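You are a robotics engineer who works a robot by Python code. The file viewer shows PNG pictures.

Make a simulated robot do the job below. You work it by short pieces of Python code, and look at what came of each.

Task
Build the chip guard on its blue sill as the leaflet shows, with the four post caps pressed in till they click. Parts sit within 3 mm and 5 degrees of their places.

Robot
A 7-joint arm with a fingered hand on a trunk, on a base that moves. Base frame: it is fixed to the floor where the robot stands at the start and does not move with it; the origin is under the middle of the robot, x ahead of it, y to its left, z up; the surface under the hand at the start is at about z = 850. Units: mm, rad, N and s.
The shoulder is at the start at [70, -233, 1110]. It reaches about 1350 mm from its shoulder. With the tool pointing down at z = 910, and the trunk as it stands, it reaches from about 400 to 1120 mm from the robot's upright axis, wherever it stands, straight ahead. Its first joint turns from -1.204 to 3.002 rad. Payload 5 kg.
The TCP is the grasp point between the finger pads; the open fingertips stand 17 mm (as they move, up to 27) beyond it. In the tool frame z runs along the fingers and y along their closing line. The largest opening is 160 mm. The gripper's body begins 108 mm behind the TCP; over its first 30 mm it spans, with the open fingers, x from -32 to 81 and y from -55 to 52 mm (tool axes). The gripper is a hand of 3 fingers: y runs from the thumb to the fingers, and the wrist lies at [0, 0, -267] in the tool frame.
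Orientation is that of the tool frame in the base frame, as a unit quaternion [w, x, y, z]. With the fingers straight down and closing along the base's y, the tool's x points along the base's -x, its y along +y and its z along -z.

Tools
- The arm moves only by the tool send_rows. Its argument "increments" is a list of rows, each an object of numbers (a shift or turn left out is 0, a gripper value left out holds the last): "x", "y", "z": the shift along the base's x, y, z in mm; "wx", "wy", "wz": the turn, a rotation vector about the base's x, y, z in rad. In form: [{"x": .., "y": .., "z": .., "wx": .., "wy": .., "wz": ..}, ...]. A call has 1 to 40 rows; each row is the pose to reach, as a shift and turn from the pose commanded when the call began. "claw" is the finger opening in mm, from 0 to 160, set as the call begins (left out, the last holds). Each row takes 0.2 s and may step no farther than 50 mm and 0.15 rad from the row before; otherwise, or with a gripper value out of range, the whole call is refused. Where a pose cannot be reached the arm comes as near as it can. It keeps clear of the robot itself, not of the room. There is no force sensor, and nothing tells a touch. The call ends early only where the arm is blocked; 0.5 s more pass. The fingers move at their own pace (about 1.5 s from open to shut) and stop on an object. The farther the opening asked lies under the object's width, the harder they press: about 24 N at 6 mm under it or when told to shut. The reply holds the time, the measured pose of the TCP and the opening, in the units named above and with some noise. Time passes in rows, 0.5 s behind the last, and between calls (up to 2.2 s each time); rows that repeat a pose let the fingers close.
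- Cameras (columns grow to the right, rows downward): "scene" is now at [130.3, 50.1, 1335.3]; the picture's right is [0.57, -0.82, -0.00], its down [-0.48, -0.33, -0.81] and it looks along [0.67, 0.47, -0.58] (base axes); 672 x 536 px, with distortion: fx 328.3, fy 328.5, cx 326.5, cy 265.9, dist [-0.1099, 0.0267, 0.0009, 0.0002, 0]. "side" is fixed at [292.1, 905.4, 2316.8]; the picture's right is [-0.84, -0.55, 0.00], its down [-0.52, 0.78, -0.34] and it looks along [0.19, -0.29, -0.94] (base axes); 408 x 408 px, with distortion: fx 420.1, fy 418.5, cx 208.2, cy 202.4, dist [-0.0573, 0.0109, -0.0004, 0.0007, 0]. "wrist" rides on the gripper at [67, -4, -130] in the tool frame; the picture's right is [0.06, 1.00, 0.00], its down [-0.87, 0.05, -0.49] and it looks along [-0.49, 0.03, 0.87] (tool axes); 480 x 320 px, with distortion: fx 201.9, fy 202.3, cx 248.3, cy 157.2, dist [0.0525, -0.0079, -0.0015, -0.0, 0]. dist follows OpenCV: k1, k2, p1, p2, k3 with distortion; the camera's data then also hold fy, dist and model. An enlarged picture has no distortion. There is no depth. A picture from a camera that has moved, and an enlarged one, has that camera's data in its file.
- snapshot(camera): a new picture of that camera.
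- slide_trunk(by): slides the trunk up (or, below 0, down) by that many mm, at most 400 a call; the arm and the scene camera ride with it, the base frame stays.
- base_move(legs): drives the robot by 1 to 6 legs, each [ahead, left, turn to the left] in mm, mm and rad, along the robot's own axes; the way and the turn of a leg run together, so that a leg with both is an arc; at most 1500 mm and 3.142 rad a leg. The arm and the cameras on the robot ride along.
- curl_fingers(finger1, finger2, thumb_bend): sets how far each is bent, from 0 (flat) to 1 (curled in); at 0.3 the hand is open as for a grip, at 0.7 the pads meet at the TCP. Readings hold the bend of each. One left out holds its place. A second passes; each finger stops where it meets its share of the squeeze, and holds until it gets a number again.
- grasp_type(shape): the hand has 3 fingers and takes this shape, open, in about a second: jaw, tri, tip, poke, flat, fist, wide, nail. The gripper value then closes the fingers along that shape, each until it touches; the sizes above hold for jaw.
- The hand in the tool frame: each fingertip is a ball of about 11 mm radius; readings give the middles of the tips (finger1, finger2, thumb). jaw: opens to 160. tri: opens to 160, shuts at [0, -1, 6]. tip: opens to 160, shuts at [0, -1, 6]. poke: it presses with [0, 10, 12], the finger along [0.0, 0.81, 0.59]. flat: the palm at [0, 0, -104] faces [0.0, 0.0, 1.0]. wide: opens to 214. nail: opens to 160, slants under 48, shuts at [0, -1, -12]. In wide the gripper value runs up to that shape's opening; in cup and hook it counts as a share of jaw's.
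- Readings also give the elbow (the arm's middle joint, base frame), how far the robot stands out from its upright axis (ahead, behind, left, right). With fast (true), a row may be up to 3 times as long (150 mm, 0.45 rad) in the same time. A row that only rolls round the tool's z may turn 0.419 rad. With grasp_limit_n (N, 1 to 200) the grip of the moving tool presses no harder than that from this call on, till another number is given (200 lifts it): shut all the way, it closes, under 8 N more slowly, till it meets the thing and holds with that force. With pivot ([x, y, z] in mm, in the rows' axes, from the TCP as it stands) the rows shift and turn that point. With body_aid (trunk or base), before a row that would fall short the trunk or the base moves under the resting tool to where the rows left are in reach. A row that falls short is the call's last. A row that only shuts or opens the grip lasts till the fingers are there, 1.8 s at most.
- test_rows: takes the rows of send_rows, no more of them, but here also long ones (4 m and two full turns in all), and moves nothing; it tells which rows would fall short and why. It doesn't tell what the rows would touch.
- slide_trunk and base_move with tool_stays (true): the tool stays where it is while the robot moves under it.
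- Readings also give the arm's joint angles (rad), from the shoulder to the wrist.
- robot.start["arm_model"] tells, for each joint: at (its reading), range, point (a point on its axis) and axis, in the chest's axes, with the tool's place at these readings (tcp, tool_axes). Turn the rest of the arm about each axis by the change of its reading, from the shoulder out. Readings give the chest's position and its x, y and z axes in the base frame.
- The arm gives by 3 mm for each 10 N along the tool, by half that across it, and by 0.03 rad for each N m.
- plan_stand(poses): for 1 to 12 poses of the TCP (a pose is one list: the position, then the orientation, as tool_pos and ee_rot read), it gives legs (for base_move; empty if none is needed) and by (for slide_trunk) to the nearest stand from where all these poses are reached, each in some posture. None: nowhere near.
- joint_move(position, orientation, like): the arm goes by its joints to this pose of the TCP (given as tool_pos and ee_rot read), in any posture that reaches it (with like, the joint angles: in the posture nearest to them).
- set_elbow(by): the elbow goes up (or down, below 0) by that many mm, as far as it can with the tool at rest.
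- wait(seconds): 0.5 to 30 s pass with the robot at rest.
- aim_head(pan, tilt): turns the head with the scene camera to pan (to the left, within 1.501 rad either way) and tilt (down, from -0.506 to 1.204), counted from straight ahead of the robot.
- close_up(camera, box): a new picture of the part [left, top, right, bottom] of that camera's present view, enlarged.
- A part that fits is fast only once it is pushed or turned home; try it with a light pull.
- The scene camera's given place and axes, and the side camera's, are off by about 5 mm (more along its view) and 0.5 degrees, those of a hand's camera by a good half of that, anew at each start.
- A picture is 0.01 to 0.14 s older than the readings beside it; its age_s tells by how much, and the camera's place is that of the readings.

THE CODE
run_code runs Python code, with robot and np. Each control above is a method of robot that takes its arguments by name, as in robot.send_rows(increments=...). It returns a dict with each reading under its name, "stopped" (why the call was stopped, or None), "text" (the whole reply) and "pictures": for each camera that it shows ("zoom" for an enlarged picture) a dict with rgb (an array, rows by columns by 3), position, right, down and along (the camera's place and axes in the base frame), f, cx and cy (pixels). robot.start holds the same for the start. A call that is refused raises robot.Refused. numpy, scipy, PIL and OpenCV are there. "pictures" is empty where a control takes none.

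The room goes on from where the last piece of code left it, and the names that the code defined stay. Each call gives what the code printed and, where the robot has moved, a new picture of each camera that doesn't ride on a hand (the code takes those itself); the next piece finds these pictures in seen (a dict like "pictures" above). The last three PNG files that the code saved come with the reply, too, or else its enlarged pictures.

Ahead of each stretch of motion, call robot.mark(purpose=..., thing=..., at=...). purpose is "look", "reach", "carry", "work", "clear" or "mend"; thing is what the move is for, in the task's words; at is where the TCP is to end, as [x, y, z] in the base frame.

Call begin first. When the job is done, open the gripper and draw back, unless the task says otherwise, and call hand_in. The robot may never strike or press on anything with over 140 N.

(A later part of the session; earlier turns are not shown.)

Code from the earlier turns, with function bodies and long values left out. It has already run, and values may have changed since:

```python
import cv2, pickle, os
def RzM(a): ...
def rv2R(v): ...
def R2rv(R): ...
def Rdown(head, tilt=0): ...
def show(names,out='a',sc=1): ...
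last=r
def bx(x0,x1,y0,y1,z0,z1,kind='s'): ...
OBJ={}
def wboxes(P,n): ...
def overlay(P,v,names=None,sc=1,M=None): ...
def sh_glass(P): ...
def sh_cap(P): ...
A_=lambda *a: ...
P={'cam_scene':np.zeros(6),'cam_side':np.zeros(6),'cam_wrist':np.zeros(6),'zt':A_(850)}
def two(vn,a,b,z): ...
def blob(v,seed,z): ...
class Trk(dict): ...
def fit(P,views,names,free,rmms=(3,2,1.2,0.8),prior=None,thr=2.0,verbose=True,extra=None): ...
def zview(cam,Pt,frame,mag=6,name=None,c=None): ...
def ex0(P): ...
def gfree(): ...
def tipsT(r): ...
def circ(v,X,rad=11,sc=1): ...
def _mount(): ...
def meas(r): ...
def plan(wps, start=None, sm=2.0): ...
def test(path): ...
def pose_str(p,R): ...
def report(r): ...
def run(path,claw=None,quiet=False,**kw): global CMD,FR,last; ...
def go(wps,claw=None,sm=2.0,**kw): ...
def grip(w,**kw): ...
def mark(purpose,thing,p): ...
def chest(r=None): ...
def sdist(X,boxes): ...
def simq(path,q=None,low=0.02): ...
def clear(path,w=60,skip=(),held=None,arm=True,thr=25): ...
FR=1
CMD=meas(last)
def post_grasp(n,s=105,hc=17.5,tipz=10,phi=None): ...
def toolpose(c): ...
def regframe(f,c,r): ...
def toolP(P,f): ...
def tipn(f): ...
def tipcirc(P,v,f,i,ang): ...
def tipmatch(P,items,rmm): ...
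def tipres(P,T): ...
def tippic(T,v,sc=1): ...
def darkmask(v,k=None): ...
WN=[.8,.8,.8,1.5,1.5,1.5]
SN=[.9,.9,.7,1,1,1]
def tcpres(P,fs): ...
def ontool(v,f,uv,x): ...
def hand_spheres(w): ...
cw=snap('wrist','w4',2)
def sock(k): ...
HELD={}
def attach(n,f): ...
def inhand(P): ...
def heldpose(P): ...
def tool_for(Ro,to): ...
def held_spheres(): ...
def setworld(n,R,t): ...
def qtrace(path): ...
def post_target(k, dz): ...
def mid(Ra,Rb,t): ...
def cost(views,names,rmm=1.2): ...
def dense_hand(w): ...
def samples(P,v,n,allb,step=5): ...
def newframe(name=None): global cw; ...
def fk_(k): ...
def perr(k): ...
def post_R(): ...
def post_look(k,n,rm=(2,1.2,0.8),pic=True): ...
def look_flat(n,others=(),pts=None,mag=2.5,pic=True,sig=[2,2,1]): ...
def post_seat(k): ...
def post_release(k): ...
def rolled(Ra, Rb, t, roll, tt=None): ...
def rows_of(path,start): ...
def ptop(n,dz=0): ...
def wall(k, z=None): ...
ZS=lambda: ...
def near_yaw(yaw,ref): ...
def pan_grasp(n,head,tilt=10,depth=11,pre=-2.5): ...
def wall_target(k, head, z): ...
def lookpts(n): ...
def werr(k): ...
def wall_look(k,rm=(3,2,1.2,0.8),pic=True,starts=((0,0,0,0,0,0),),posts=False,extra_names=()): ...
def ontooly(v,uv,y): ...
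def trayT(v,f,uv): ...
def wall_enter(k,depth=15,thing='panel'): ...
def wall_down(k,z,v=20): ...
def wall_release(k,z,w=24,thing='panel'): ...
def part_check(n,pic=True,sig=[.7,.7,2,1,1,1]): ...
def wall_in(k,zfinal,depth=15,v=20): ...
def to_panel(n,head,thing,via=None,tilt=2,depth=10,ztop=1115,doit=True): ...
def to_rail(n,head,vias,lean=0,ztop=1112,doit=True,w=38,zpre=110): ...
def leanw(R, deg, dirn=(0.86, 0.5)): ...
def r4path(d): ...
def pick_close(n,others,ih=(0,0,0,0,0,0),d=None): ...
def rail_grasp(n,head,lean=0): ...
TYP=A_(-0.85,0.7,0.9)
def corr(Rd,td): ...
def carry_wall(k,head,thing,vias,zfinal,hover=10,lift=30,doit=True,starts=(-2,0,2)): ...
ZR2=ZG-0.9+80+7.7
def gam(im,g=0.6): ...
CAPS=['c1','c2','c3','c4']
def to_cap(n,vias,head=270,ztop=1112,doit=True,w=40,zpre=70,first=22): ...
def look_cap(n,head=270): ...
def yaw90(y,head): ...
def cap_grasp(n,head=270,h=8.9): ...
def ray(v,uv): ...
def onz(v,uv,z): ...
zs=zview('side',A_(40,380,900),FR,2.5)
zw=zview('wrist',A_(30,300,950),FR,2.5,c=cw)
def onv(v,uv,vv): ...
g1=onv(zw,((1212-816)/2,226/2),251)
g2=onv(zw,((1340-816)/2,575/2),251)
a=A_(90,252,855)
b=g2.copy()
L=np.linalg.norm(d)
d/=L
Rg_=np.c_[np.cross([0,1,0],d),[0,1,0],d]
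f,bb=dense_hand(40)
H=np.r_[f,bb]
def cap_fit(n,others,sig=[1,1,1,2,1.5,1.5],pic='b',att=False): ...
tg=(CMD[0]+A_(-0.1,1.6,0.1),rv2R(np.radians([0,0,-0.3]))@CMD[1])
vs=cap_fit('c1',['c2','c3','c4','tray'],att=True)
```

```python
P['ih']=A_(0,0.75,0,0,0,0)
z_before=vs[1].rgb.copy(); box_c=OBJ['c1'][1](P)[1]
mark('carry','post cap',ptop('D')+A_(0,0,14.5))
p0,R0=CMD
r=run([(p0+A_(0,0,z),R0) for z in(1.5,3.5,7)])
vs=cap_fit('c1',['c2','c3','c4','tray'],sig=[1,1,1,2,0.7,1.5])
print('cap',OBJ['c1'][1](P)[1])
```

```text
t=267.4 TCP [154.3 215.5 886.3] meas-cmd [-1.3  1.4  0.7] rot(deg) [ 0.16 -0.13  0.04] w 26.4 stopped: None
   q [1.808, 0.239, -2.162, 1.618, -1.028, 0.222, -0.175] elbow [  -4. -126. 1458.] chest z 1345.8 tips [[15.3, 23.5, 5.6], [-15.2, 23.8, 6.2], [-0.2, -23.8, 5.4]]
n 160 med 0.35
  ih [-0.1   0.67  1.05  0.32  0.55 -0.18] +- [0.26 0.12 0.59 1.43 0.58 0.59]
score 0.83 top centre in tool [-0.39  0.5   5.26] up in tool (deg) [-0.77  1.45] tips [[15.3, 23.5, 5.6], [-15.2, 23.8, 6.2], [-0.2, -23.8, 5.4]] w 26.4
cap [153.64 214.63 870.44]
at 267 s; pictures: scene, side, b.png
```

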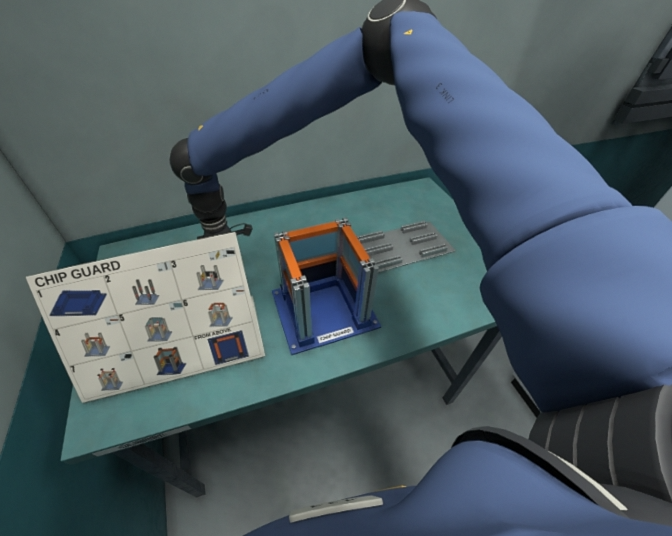

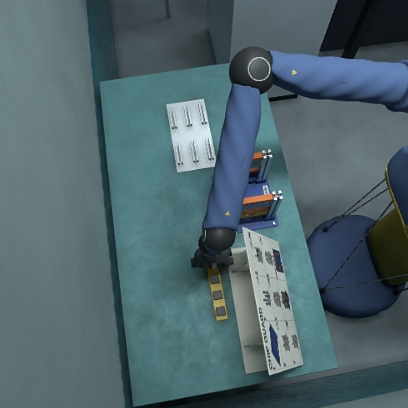

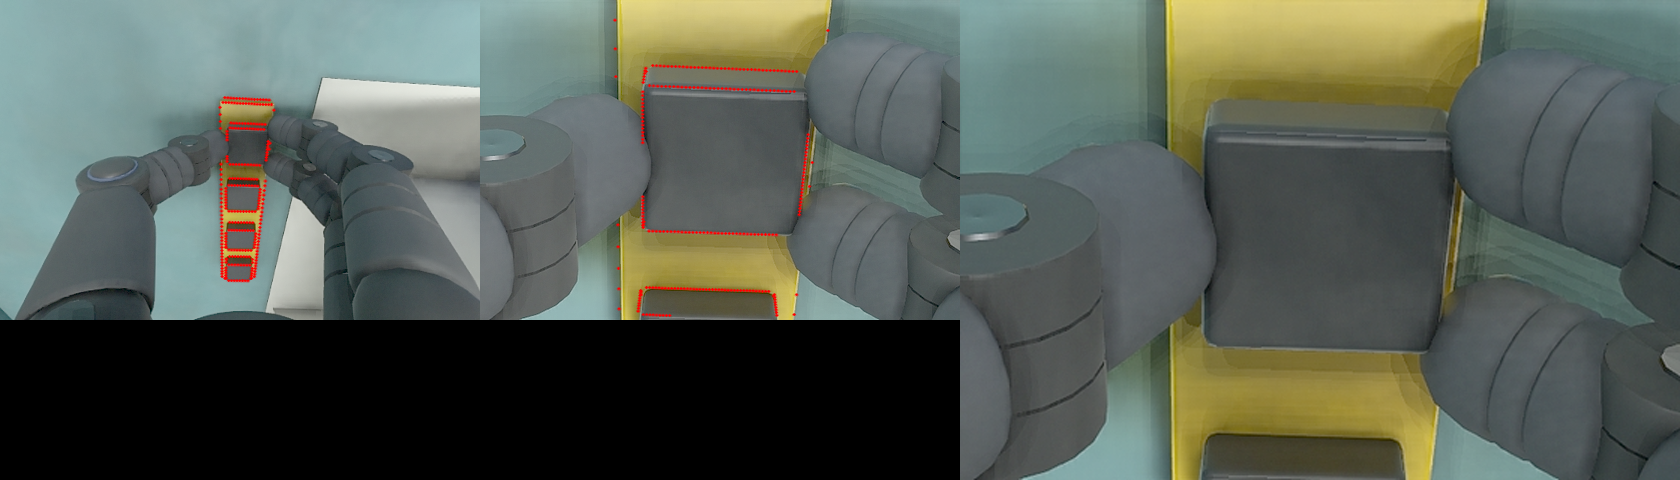

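```python
def capsharp(v):
    # edge positions of the cap in tool-fixed normalised coordinates
    return v
vb=z_before; va=vs[1].rgb
# register on the fingers (hand-fixed), then on the cap
g0=cv2.cvtColor(vb,cv2.COLOR_RGB2GRAY).astype(np.float32); g1=cv2.cvtColor(va,cv2.COLOR_RGB2GRAY).astype(np.float32)
def reg(box):
    x0,y0,x1,y1=box; T=g0[y0:y1,x0:x1]; S=g1[y0-12:y1+12,x0-12:x1+12]; c=cv2.matchTemplate(S,T,cv2.TM_CCOEFF_NORMED); j,i=np.unravel_index(c.argmax(),c.shape)
    f=lambda a,b,c_:0.5*(a-c_)/(a-2*b+c_)
    return np.round([i-12+f(*c[j,i-1:i+2]),j-12+f(*c[j-1:j+2,i]),c.max()],2)
for nm,b in dict(thumb=(14,120,110,200),f1=(350,50,460,140),f2=(350,200,440,290),capTL=(160,85,215,115),capBL=(160,215,215,250),capTR=(290,88,335,110)).items(): print(nm,reg(b))
def post_pose(k):
    R,t=OBJ[k][1](P); return R,ptop(k)
def cap_target(k,head,dz):
    R,t=post_pose(k); Rh,th=inhand(P); Rt=Rdown(head)
    Ro=Rt@Rh  # cap as it would hang at this heading
    best=max(range(4),key=lambda i:np.trace((R@RzM(i*np.pi/2)).T@Ro)); Rd=R@RzM(best*np.pi/2)
    return Rd,t+R@A_(0,0,dz)
def cap_spheres():
    R,t=inhand(P); H=held_spheres(); return np.r_[H,[np.r_[t+R@A_(0,0,-z),5] for z in(3,8)]]
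def carry_cap(k,head,vias,hover=19,lift=25,doit=True):
    n=HELD['n']; ph,Rh=tool_for(*cap_target(k,head,hover)); p0,R0=CMD; z0=OBJ[n][1](P)[1][2]-865
    wps=([(p0+A_(0,0,4),R0,2.5)] if z0<3 else [])+[(p0+A_(0,0,lift-z0),R0,9)]+[(A_(v_[0],v_[1],ph[2]+v_[2]),mid(R0,Rh,v_[3]),40) for v_ in vias]+[(ph-TYP+A_(0,0,14),Rh,40),(ph-TYP,Rh,12)]
    path=plan(wps); print(clear(path,last['grip_width'],skip=(n,),held=cap_spheres(),thr=35)); tx=test(path); print(tx)
    if doit and tx.startswith('every'):
        mark('carry','post cap',tool_for(*cap_target(k,head,0))[0]); run(path)
    return path
P['ih']=A_(-0.1,0.67,0.6,0.3,0.2,-0.15)
path=carry_cap('D',180,[(168,195,-110,0.03),(150,95,12,0.3),(40,62,22,0.65)],doit=False)
print(np.round([p for p,R in path]))
```

```text
thumb [-7.39 -4.03  0.97]
f1 [-7.94 -3.96  0.97]
f2 [-7.79 -3.68  0.91]
capTL [-7.9  -4.22  0.93]
capBL [-7.9  -3.81  0.96]
capTR [-7.63 -4.01  0.97]
20 rows; near: {('hand', 'leafbase'): (31.1, 0), ('hand', 'c2'): (16.9, 0), ('hand', 'tray'): (5.5, 0), ('hand', 'gusset'): (22.0, 0), ('hand', 'table'): (18.5, 0), ('held', 'c2'): (24.8, 0), ('held', 'tray'): (-4.9, 0), ('held', 'table'): (9.1, 0), ('hand', 'leaf'): (29.5, 7), ('hand', 'C'): (33.6, 10), ('held', 'C'): (23.8, 11), ('held', 'R1'): (8.2, 19), ('held', 'R6'): (30.2, 12), ('hand', 'D'): (17.0, 19), ('held', 'D'): (5.1, 19), ('hand', 'R1'): (21.7, 19), ('held', 'G2'): (22.8, 19)}
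   sim q [ 2.08  0.68 -1.91  2.35 -1.27  0.27  1.65] elbow [-130. -357. 1558.] maxerr 0.000
every row is in reach
[[ 156.  214.  888.]
 [ 156.  214.  894.]
 [ 157.  213.  908.]
 [ 160.  207.  936.]
 [ 165.  198.  972.]
 [ 165.  181. 1006.]
 [ 161.  158. 1036.]
 [ 157.  133. 1066.]
 [ 151.  110. 1095.]
 [ 136.   93. 1112.]
 [ 112.   83. 1116.]
 [  85.   75. 1119.]
 [  58.   68. 1121.]
 [  31.   64. 1122.]
 [   2.   64. 1120.]
 [ -27.   65. 1118.]
 [ -55.   66. 1116.]
 [ -73.   67. 1110.]
 [ -78.   68. 1103.]
 [ -78.   68. 1100.]]
at 267 s; pictures: scene, side
```

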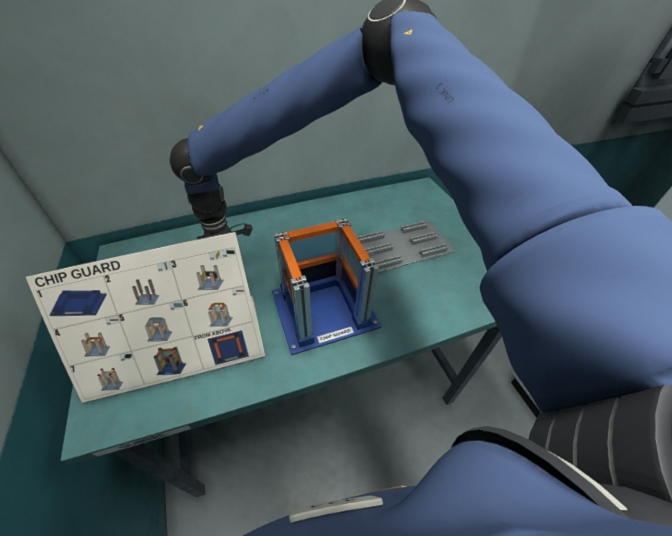

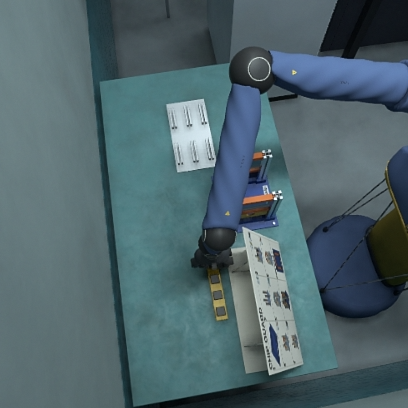

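```python
def cerr(k,pr=True):
    Rp,tp=post_pose(k); Ro,to=heldpose(P); best=max(range(4),key=lambda i:np.trace((Rp@RzM(i*np.pi/2)).T@Ro)); Rd=Rp@RzM(best*np.pi/2)
    if pr: print('cap underside vs post top',Rp.T@(to-tp),'peg tip',Rp.T@(to-Ro[:,2]*10-tp),'rot',np.degrees(R2rv(Ro@Rd.T)))
    return Rd,tp
def cap_look(k,rm=(2.5,1.5,1,0.7),ihs=[.4,.4,.6,1.5,1,1],pic=True,ps=0.3):
    global CV
    n=HELD['n']; v=newframe(); t=ptop(k); to=heldpose(P)[1]; m=(t+to)/2+A_(0,0,3)
    vs=[v,zview('wrist',m,FR,3.5,c=cw),zview('scene',m,FR,6),zview('side',m,FR,6),zview('scene',[-10,0,960],FR,4)]
    names=['sill','A','B','C','D','R1','R3','R6']+[c for c in CAPS if 'w'+c in P]
    fit(P,vs,names+[n],{'ih':ihs,fk_('wrist'):WN,fk_('scene'):SN},rmms=rm,prior={'ih':P['ih'].copy()},verbose=2,extra=lambda P:tcpres(P,[FR]))
    cerr(k); R,t_=inhand(P); print('tool-cmd',toolP(P,FR)[0]-CMD[0],'score',round(cost(vs,[n]),2),'cap top in tool',t_+R@A_(0,0,10))
    CV=vs
    if pic:
        def crop(v,X,r,f,ov):
            u=np.round(v.proj(P,X)[0]).astype(int); H,W=v.rgb.shape[:2]; x=int(np.clip(u[0],r,W-r)); y=int(np.clip(u[1],r,H-r)); im=overlay(P,v) if ov else gam(v.rgb,0.7)
            return cv2.resize(im[y-r:y+r,x-r:x+r],None,fx=f,fy=f,interpolation=cv2.INTER_CUBIC)
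        show([crop(vs[1],m,150,1.8,1),crop(vs[2],m,90,3,1),crop(vs[3],m,60,4.5,1)],'a')
        show([crop(vs[1],m,150,1.8,0),crop(vs[2],m,90,3,0),crop(vs[3],m,60,4.5,0)],'b')
    return vs
path=carry_cap('D',180,[(168,195,-110,0.03),(150,95,12,0.3),(40,62,22,0.65)])
vs=cap_look('D')
```

```text
20 rows; near: {('hand', 'leafbase'): (31.1, 0), ('hand', 'c2'): (16.9, 0), ('hand', 'tray'): (5.5, 0), ('hand', 'gusset'): (22.0, 0), ('hand', 'table'): (18.5, 0), ('held', 'c2'): (24.8, 0), ('held', 'tray'): (-4.9, 0), ('held', 'table'): (9.1, 0), ('hand', 'leaf'): (29.5, 7), ('hand', 'C'): (33.6, 10), ('held', 'C'): (23.8, 11), ('held', 'R1'): (8.2, 19), ('held', 'R6'): (30.2, 12), ('hand', 'D'): (17.0, 19), ('held', 'D'): (5.1, 19), ('hand', 'R1'): (21.7, 19), ('held', 'G2'): (22.8, 19)}
   sim q [ 2.08  0.68 -1.91  2.35 -1.27  0.27  1.65] elbow [-130. -357. 1558.] maxerr 0.000
every row is in reach
t=271.7 TCP [ -80.1   66.5 1102. ] meas-cmd [-1.8 -1.   2. ] rot(deg) [-0.03 -0.25  0.04] w 26.4 stopped: None
   q [2.136, 0.663, -1.963, 2.354, -1.22, 0.276, 1.663] elbow [-140. -345. 1582.] chest z 1344.4 tips [[15.3, 23.5, 5.6], [-15.2, 23.8, 6.2], [-0.2, -23.8, 5.4]]
n 3880 med 0.51
  ih [ 0.02  0.45  0.9   0.16  0.39 -0.29] +- [0.16 0.11 0.32 0.94 0.49 0.49]
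  fr_wrist_101 [-0.48  0.13 -0.47  0.44 -0.36  0.38] +- [0.2  0.22 0.22 0.91 0.8  0.92]
  fr_scene_101 [-0.66  0.06 -0.22 -0.23 -0.86 -0.24] +- [0.26 0.39 0.25 0.48 0.34 0.4 ]
cap underside vs post top [-0.5  -0.29 18.7 ] peg tip [-0.46 -0.32  8.7 ] rot [ 0.26 -0.19  0.27]
tool-cmd [-0.51  0.37  0.91] score 0.85 cap top in tool [-0.27  0.27  5.12]
at 272 s; pictures: scene, side, a.png, b.png
```

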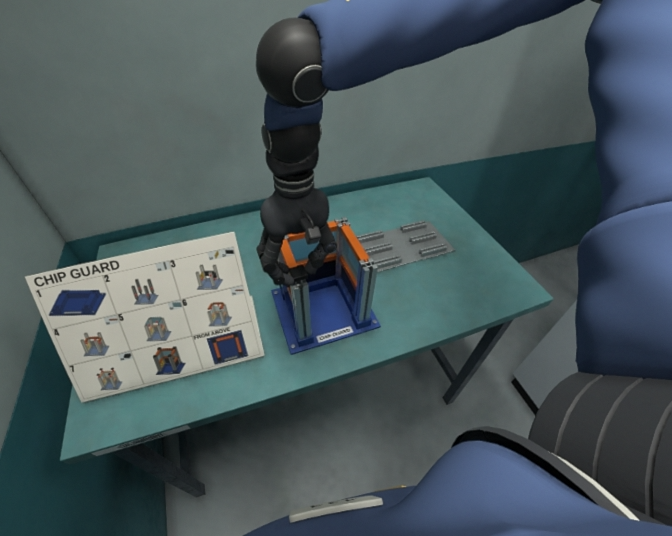

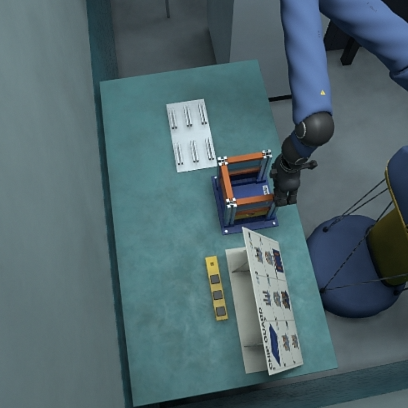

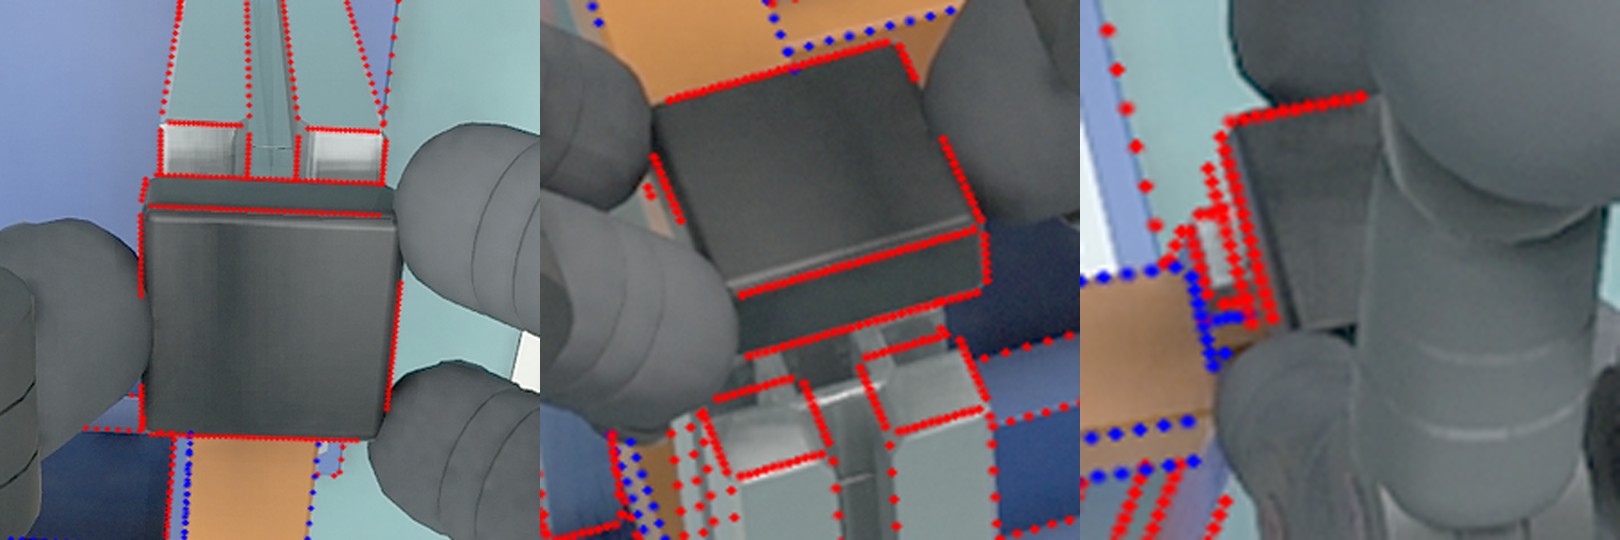

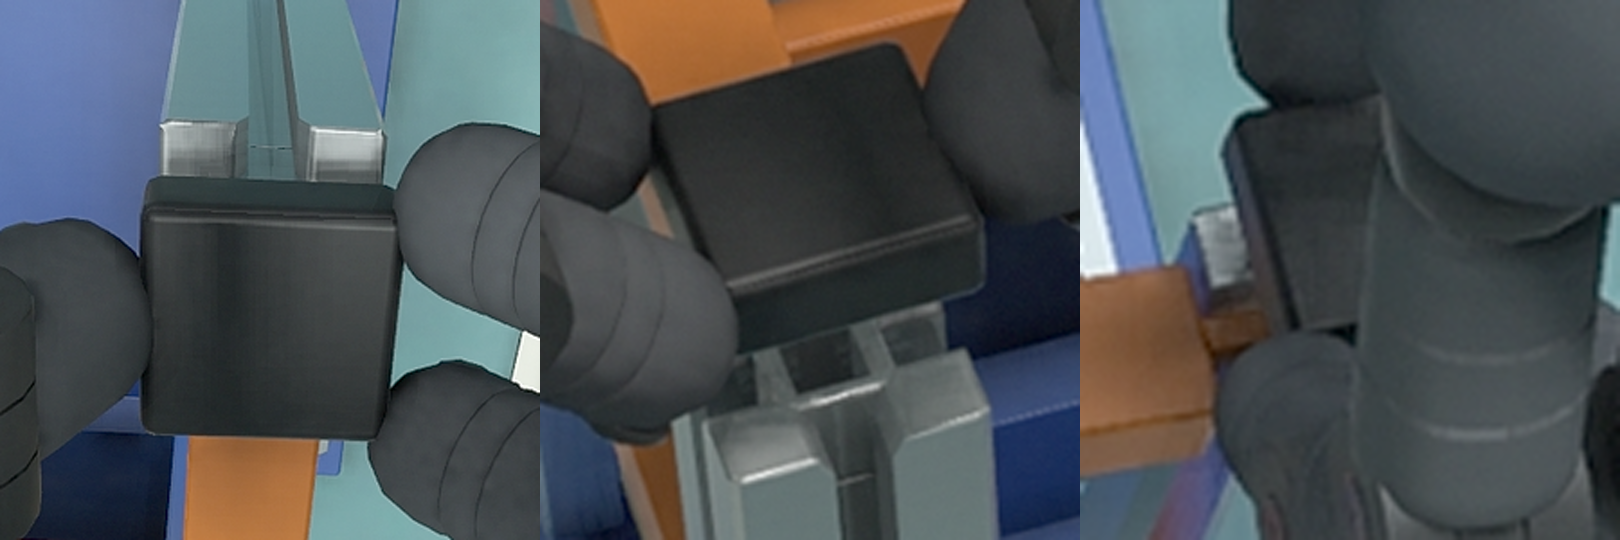

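```python
def cap_enter(k,dz=2.0):
    Rd,tp=cerr(k,False); Ro,to=heldpose(P); p,R=toolP(P,HELD['f']); D=Rd@Ro.T; Z=Rd[:,2]
    e=np.clip((p-CMD[0])-TYP,-1.5,1.5)*A_(0.3,0.3,0.3)
    pc=CMD[0]+(D@(p-to)+tp-p)+e; Rc=D@CMD[1]
    return go([(pc+Z*14,Rc,3.5),(pc+Z*dz,Rc,4)],sm=1.0)
r=cap_enter('D',2.5); vs=cap_look('D',ihs=[.5,.5,1.5,2,1.5,1])
```

```text
t=273.5 TCP [ -78.6   67.7 1084.8] meas-cmd [-0.1 -0.3  1. ] rot(deg) [-0.01 -0.1   0.11] w 26.4 stopped: None
   q [2.108, 0.656, -1.972, 2.353, -1.216, 0.246, 1.67] elbow [-133. -343. 1571.] chest z 1344.4 tips [[15.3, 23.5, 5.6], [-15.2, 23.8, 6.2], [-0.2, -23.8, 5.4]]
n 3748 med 0.54
  ih [-0.12  0.41  0.52 -0.09  3.17 -0.24] +- [0.17 0.11 0.33 1.   0.55 0.51]
  fr_wrist_102 [-0.29 -0.23 -0.23  0.47 -0.68 -0.29] +- [0.19 0.21 0.2  0.87 0.78 0.89]
  fr_scene_102 [-0.57  0.01 -0.21 -0.16 -0.83 -0.57] +- [0.27 0.41 0.26 0.5  0.35 0.41]
cap underside vs post top [0.21 0.12 2.61] peg tip [ 0.26  0.64 -7.38] rot [ 0.16  2.98 -0.04]
tool-cmd [-0.41  0.7   0.64] score 0.82 cap top in tool [-0.48  0.23  4.75]
at 274 s; pictures: scene, side, a.png, b.png
```

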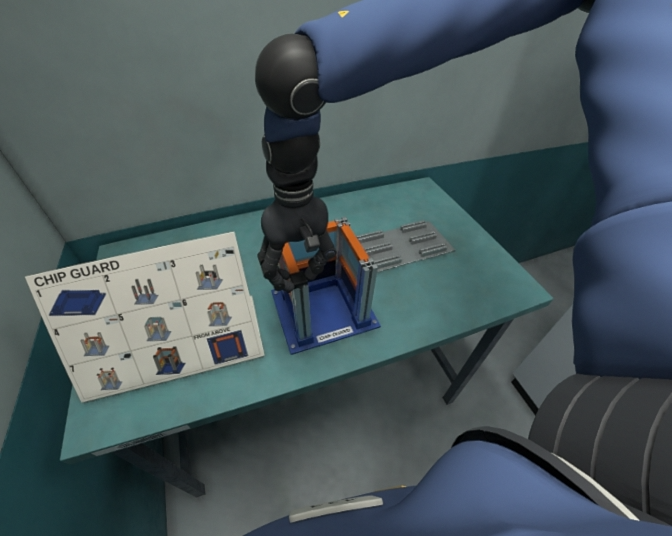

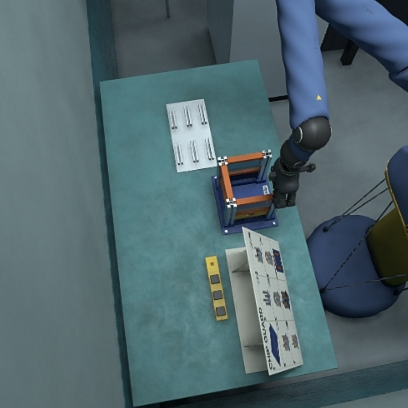

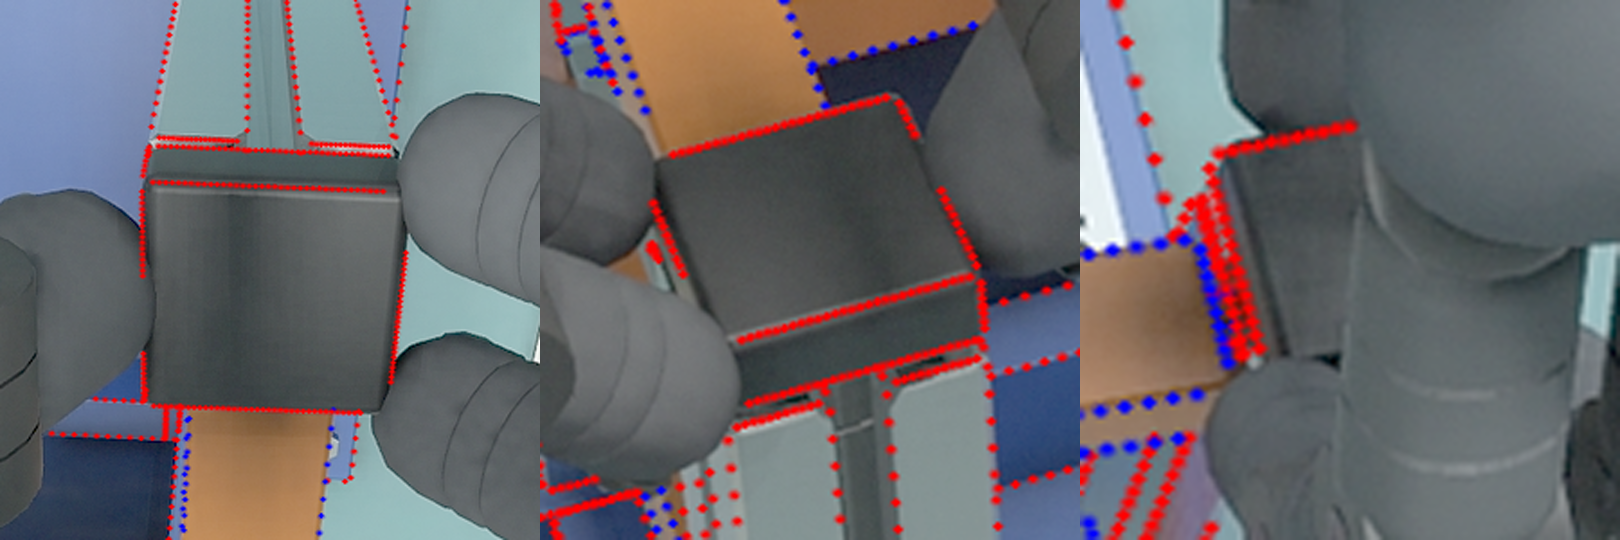

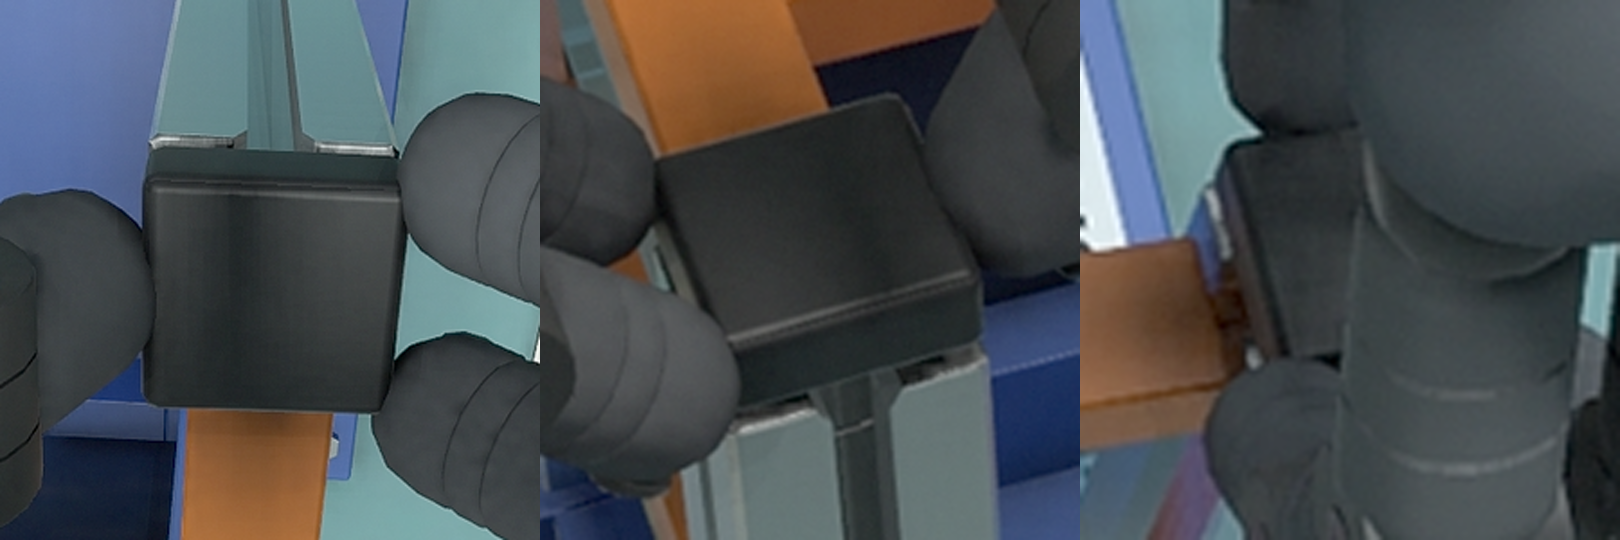

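```python
mark('work','post cap',toolP(P,FR)[0]-A_(0,0,2.6))
pE,RE=CMD[0].copy(),CMD[1].copy()
r=run([(pE-A_(0,0,z),RE) for z in(0.5,2,4,6,8,10)],0,grasp_limit_n=200)
P['ih'][4]=1.0
vs=cap_look('D',rm=(3,2,1.2,0.7),ihs=[.5,.8,3,2,2,1])
```

```text
t=275.0 TCP [ -80.9   69.3 1080.1] meas-cmd [-2.4  1.3  6.3] rot(deg) [ 0.17 -0.29  0.11] w 26.8 stopped: None
   q [2.105, 0.653, -1.983, 2.353, -1.208, 0.236, 1.67] elbow [-133. -340. 1572.] chest z 1345.2 tips [[14.8, 23.3, 4.6], [-15.2, 22.9, 6.4], [-0.2, -22.8, 4.8]]
n 3695 med 0.53
  ih [-0.33  0.56 -0.17 -0.49  1.73 -0.43] +- [0.21 0.12 0.38 1.1  0.59 0.54]
  fr_wrist_103 [-0.39  0.16 -0.39  0.96 -1.38  0.97] +- [0.19 0.2  0.2  0.86 0.78 0.88]
  fr_scene_103 [ 0.58 -0.37  0.42  0.28  0.56 -0.64] +- [0.27 0.42 0.26 0.51 0.36 0.42]
cap underside vs post top [ 0.53 -0.36 -1.25] peg tip [  0.67  -0.12 -11.25] rot [0.76 1.38 0.17]
tool-cmd [-0.4   0.79  6.09] score 0.77 cap top in tool [-0.65  0.36  4.06]
at 275 s; pictures: scene, side, a.png, b.png
```

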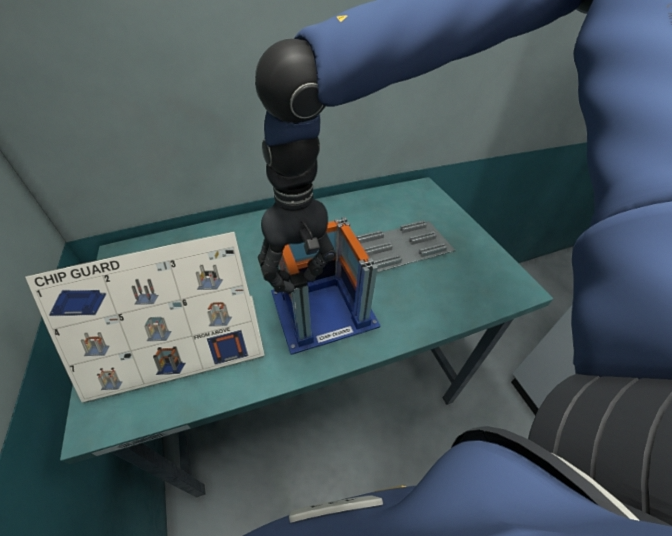

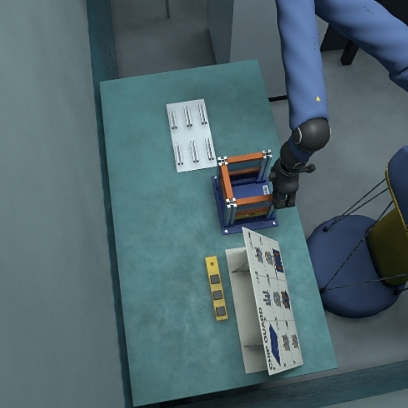

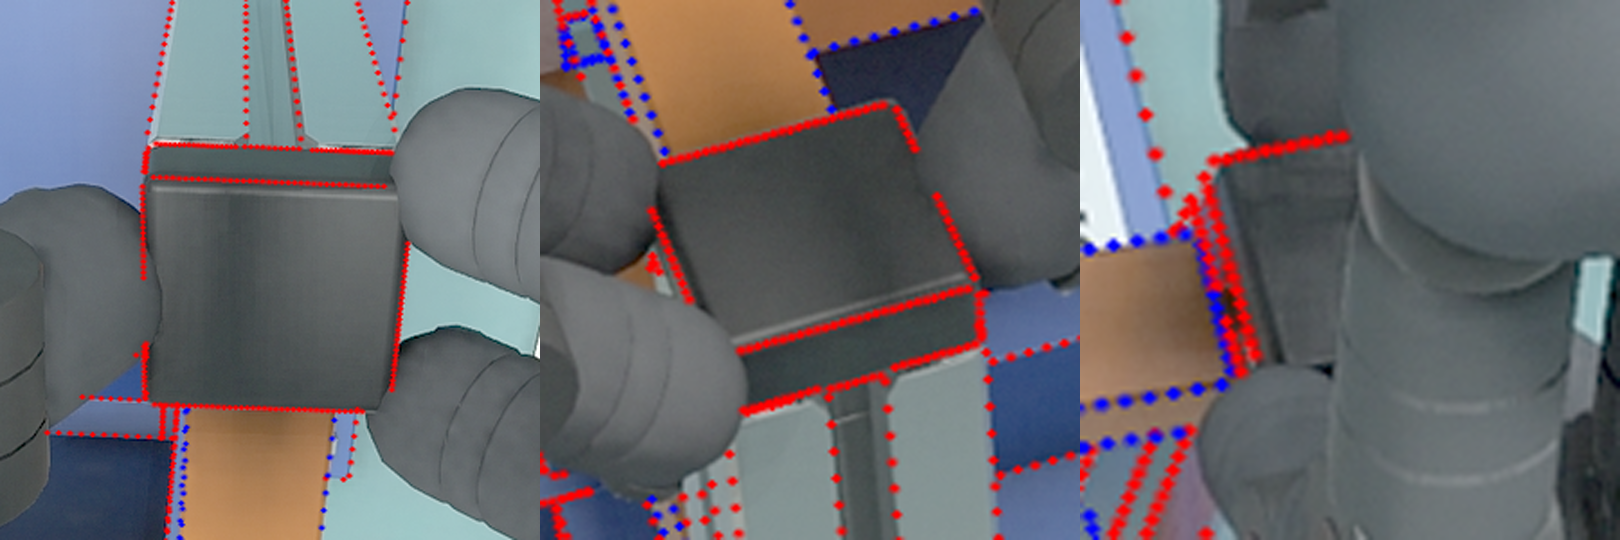

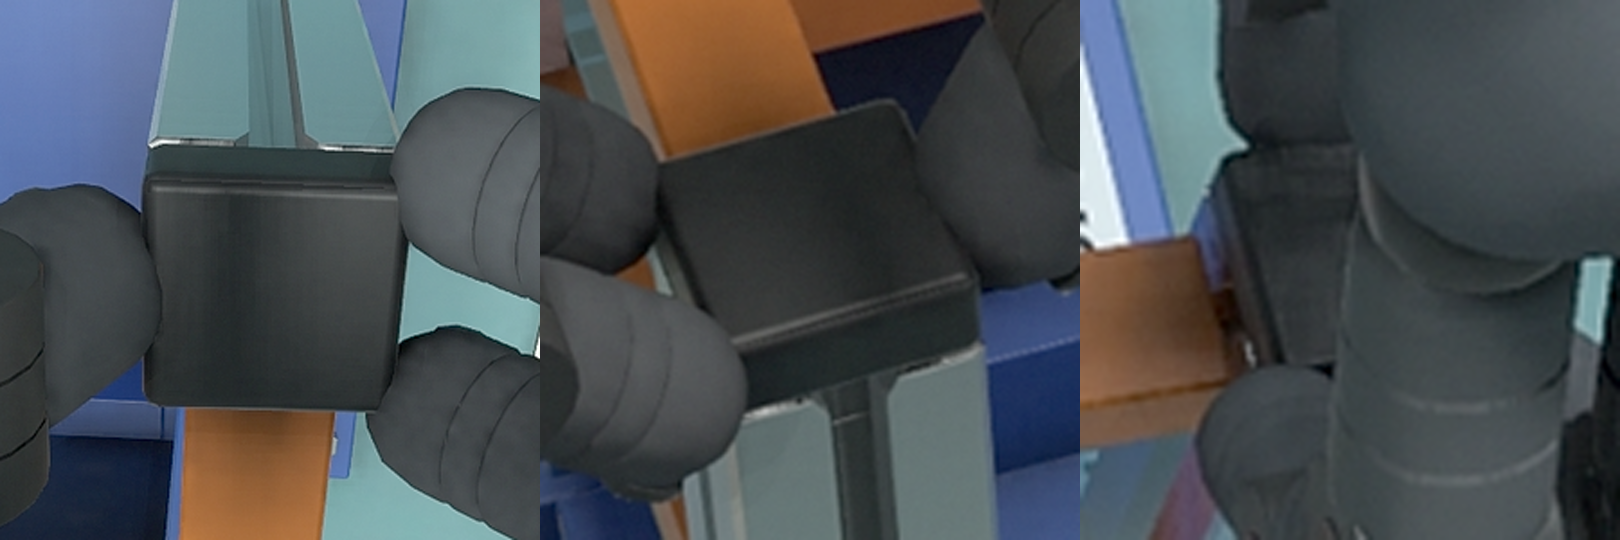

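```python
print([k for k in P if k.startswith('w') or k in 'ABCD'], P.get('wD'))
def joint(k,f=5,r=70,g=0.6):
    t=ptop(k); out=[]
    for cam in('scene','wrist'):
        v=zview(cam,t,FR,6,c=cw if cam=='wrist' else None); u=np.round(v.proj(P,t+A_(-10,0,0))[0]).astype(int); rr=r if cam=='scene' else 2*r
        H,W=v.rgb.shape[:2]; x=int(np.clip(u[0],rr,W-rr)); y=int(np.clip(u[1],rr,H-rr))
        im=cv2.resize(gam(v.rgb,g)[y-rr:y+rr,x-rr:x+rr],None,fx=f*r/rr,fy=f*r/rr,interpolation=cv2.INTER_CUBIC); s=f*r/rr
        R,_=post_pose(k)
        for c_ in[(-15,-15),(-15,15),(15,15),(15,-15)]:
            for dz in(0,10):
                q=(v.proj(P,t+R@A_(c_[0],c_[1],dz))[0]-[x-rr,y-rr]+.5)*s-.5; cv2.circle(im,(int(q[0]),int(q[1])),3,(255,0,0) if dz==0 else (0,255,0),-1)
        out.append(im)
    return out
J1=joint('D'); show(J1,'a')
```

```text
['A', 'B', 'C', 'D', 'wC', 'wD', 'wB', 'wA', 'wY', 'wK1', 'wK2', 'wR2', 'wR4', 'wR5', 'wG1', 'wG2', 'wG3', 'wR3', 'wR1', 'wR6'] [-79.2   68.83 883.95  -0.02   0.1    1.38]
at 275 s; pictures: a.png
```

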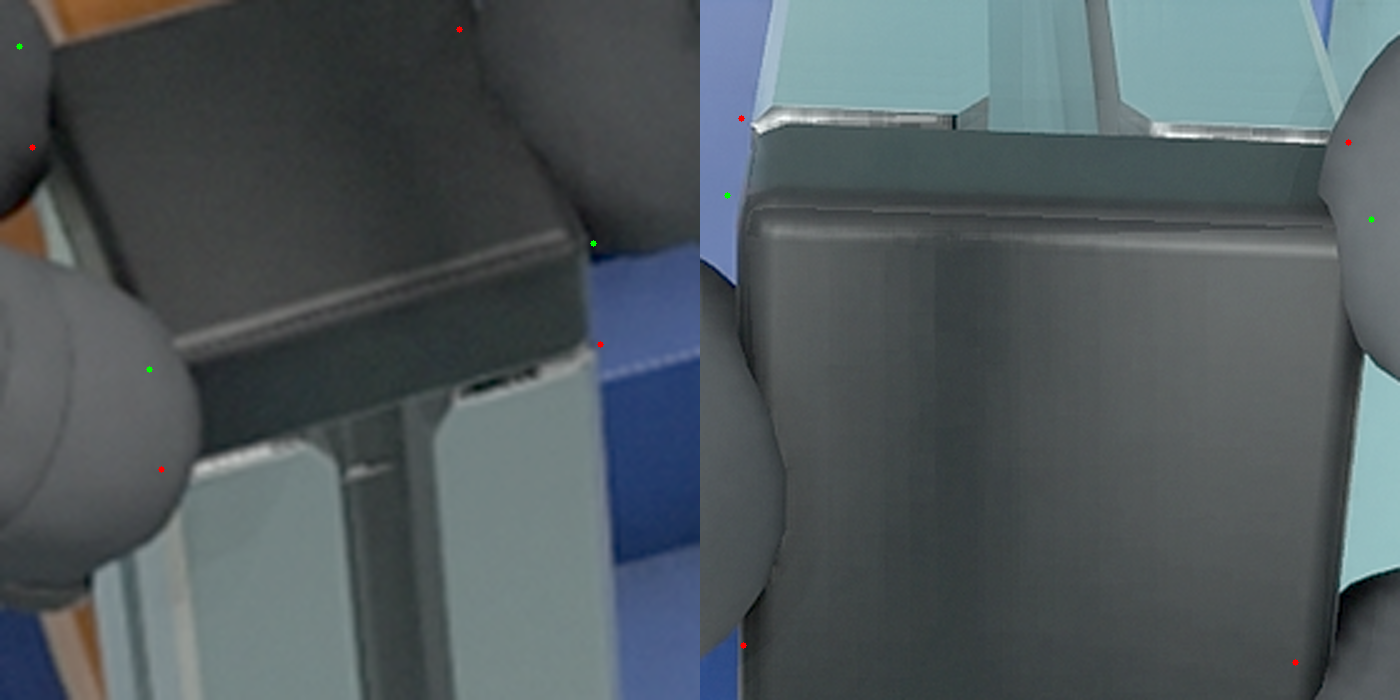

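```python
r=run([(pE-A_(0,0,z),RE) for z in(6,2.5,0.3)])
def post_z(k,vs,n):
    old=P['w'+k].copy(); ih=P['ih'].copy()
    fit(P,vs[:4],[k,n],{'w'+k:[.3,.3,2,.1,.1,.3],'ih':[.4,.4,1,1.5,1.5,1]},rmms=(2.5,1.5,1,0.7),prior={'ih':ih},verbose=False)
    print('post moved',P['w'+k]-old); cerr(k); P['w'+k]=old
vs=cap_look('D',rm=(3,2,1.2,0.7),ihs=[.5,.8,3,2,2,1],pic=False); post_z('D',vs,'c1')
J2=joint('D'); show(J1,'a'); show(J2,'b')
```

```text
t=276.0 TCP [ -80.    69.3 1084.1] meas-cmd [-1.5  1.3  0.6] rot(deg) [ 0.06 -0.25  0.11] w 26.2 stopped: None
   q [2.11, 0.653, -1.976, 2.354, -1.211, 0.244, 1.672] elbow [-132. -346. 1572.] chest z 1344.8 tips [[14.8, 23.3, 4.6], [-15.2, 22.9, 6.4], [-0.2, -22.8, 4.8]]
n 3771 med 0.59
  ih [-0.19  0.58  0.01 -0.25  4.57 -0.57] +- [0.18 0.12 0.35 1.04 0.57 0.5 ]
  fr_wrist_104 [-0.8  -0.41 -0.06  0.39 -2.6   0.55] +- [0.2  0.21 0.2  0.88 0.78 0.9 ]
  fr_scene_104 [ 0.88 -0.3   0.51  0.37  0.87 -1.01] +- [0.27 0.42 0.26 0.52 0.35 0.42]
cap underside vs post top [0.51 0.56 1.67] peg tip [ 0.6   1.3  -8.31] rot [0.36 4.23 0.37]
tool-cmd [-0.76  0.78 -0.53] score 0.8 cap top in tool [-0.59  0.39  4.25]
post moved [-0.23 -0.11  1.62 -0.08 -0.03 -0.12]
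cap underside vs post top [0.33 0.34 0.07] peg tip [ 0.4   1.16 -9.9 ] rot [0.23 4.74 0.47]
at 276 s; pictures: scene, side, a.png, b.png
```

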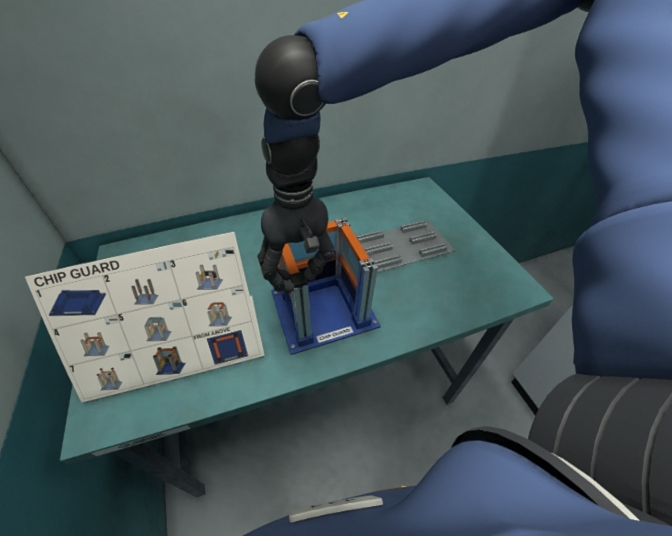

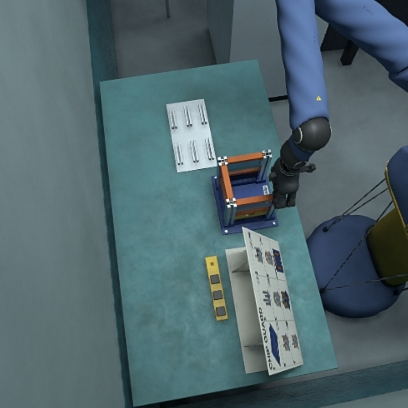

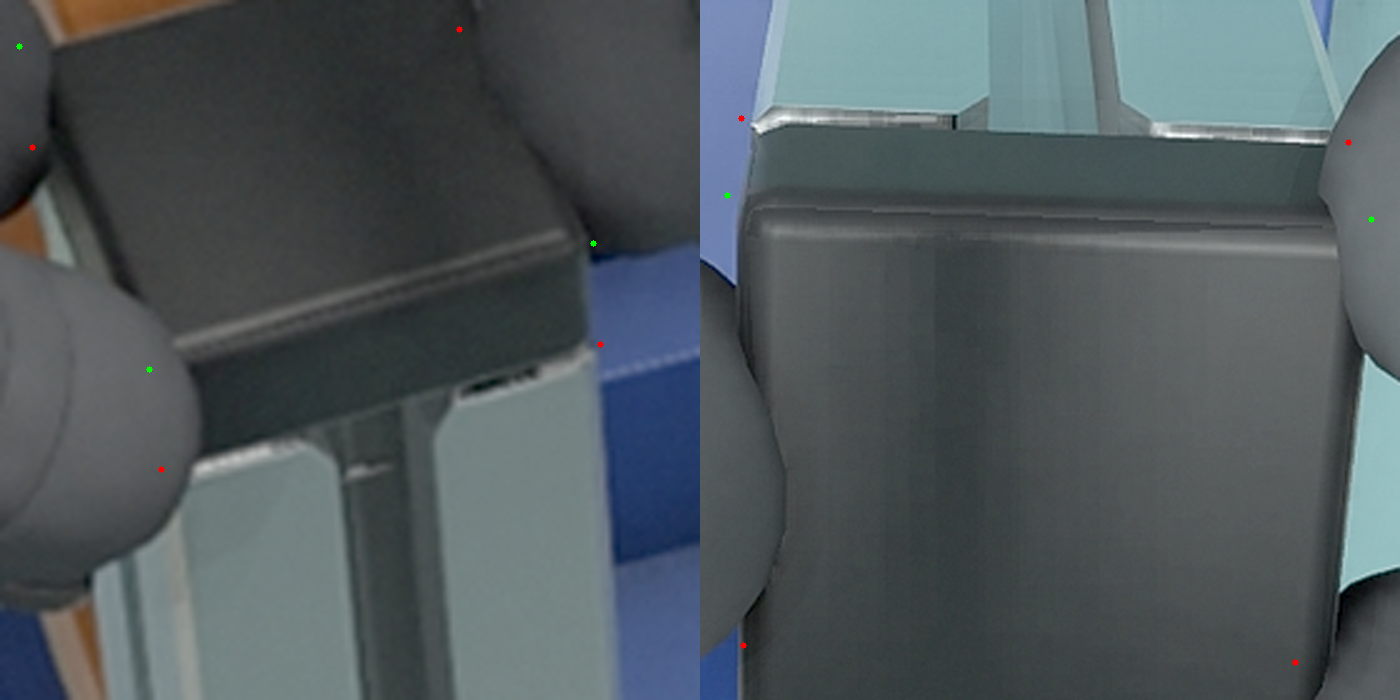

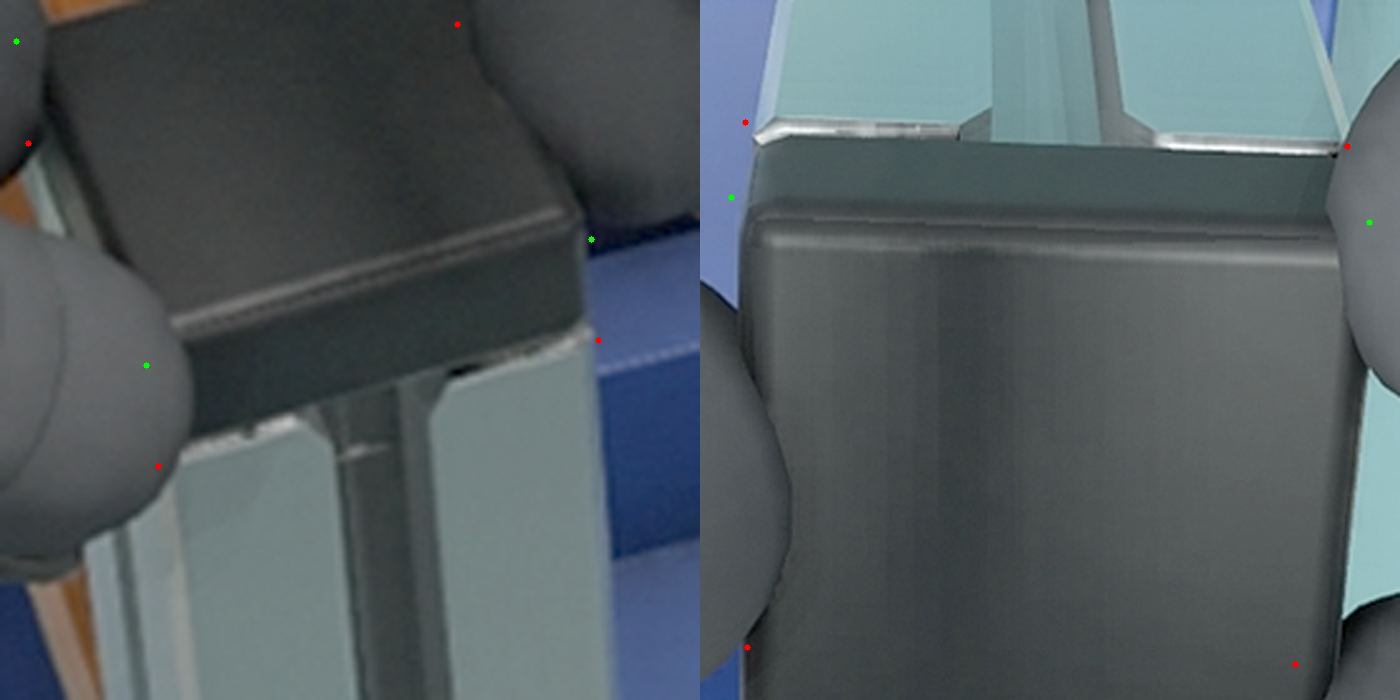

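```python
def cap_release(k,p,R):
    n=HELD['n']; Rd,tp=cerr(k,False)
    run([(p,R)],quiet=True)
    mark('clear','post cap',CMD[0]+A_(0,0,40))
    r=grip(40); setworld(n,Rd,tp); HELD.clear(); return r
r=cap_release('D',pE-A_(0,0,3.8),RE)
def cap_check(n,k,pic=True,wr=True):
    t=ptop(k)+A_(0,0,4); vs=[zview('scene',t,FR,6),zview('side',t,FR,6),zview('scene',[-10,0,960],FR,4)]
    fr={fk_('scene'):SN}; ex=None
    if wr:
        v=newframe(); vs+=[zview('wrist',t,FR,3.5,c=cw),v]; fr[fk_('wrist')]=WN; ex=lambda P:tcpres(P,[FR])
    fit(P,vs,['sill','A','B','C','D','R1','R3','R6'],fr,rmms=(2,1),verbose=False,extra=ex)
    old=P['w'+k].copy()
    fit(P,vs,[n,k],{'w'+n:[.7,.7,2,1,1,1.5],'w'+k:[.3,.3,1,.15,.15,.5]},rmms=(2,1.2,0.8),verbose=False)
    Rp,tp=post_pose(k); Ro,to=OBJ[n][1](P)
    print(n,'on',k,'offset',Rp.T@(to-tp),'rot',P['w'+n][3:],'post moved',P['w'+k]-old,'score',round(cost(vs,[n]),2))
    return vs
vs=cap_check('c1','D'); J3=joint('D'); show(J3,'a')
OFF=A_(-1.3,0.8,0.7)
path=to_cap('c2',[(40,66,1125,0.35),(150,95,1112,0.7),(180,215,1030,1.0)],ztop=1118,doit=False)
```

```text
t=277.7 TCP [ -79.8   68.5 1081. ] meas-cmd [-1.2  0.5  1. ] rot(deg) [ 0.06 -0.24 -0.04] w 40.3 stopped: None
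   q [2.105, 0.654, -1.977, 2.353, -1.211, 0.239, 1.67] elbow [-128. -341. 1572.] chest z 1344.9 tips [[15.1, 29.5, 5.3], [-14.9, 30.4, 5.5], [0.5, -32.2, 4.8]]
c1 on D offset [-0.1   0.03 -0.18] rot [-0.12  0.66 -0.22] post moved [-0.07 -0.1   0.32 -0.    0.01 -0.25] score 0.8
20 rows; near: {('hand', 'D'): (10.1, 0), ('hand', 'R1'): (15.0, 0), ('hand', 'G2'): (30.9, 0), ('hand', 'c1'): (5.1, 0), ('hand', 'C'): (34.0, 8), ('hand', 'leaf'): (32.0, 11), ('hand', 'c2'): (4.3, 19), ('hand', 'c3'): (19.6, 19), ('hand', 'tray'): (2.4, 19), ('hand', 'gusset'): (10.8, 19), ('hand', 'leafbase'): (20.2, 19), ('hand', 'table'): (9.2, 19)}
   sim q [ 1.8   0.13 -2.19  1.53 -0.99  0.27 -0.14] elbow [  -1.  -68. 1453.] maxerr 0.000
every row is in reach
at 278 s; pictures: scene, side, a.png
```

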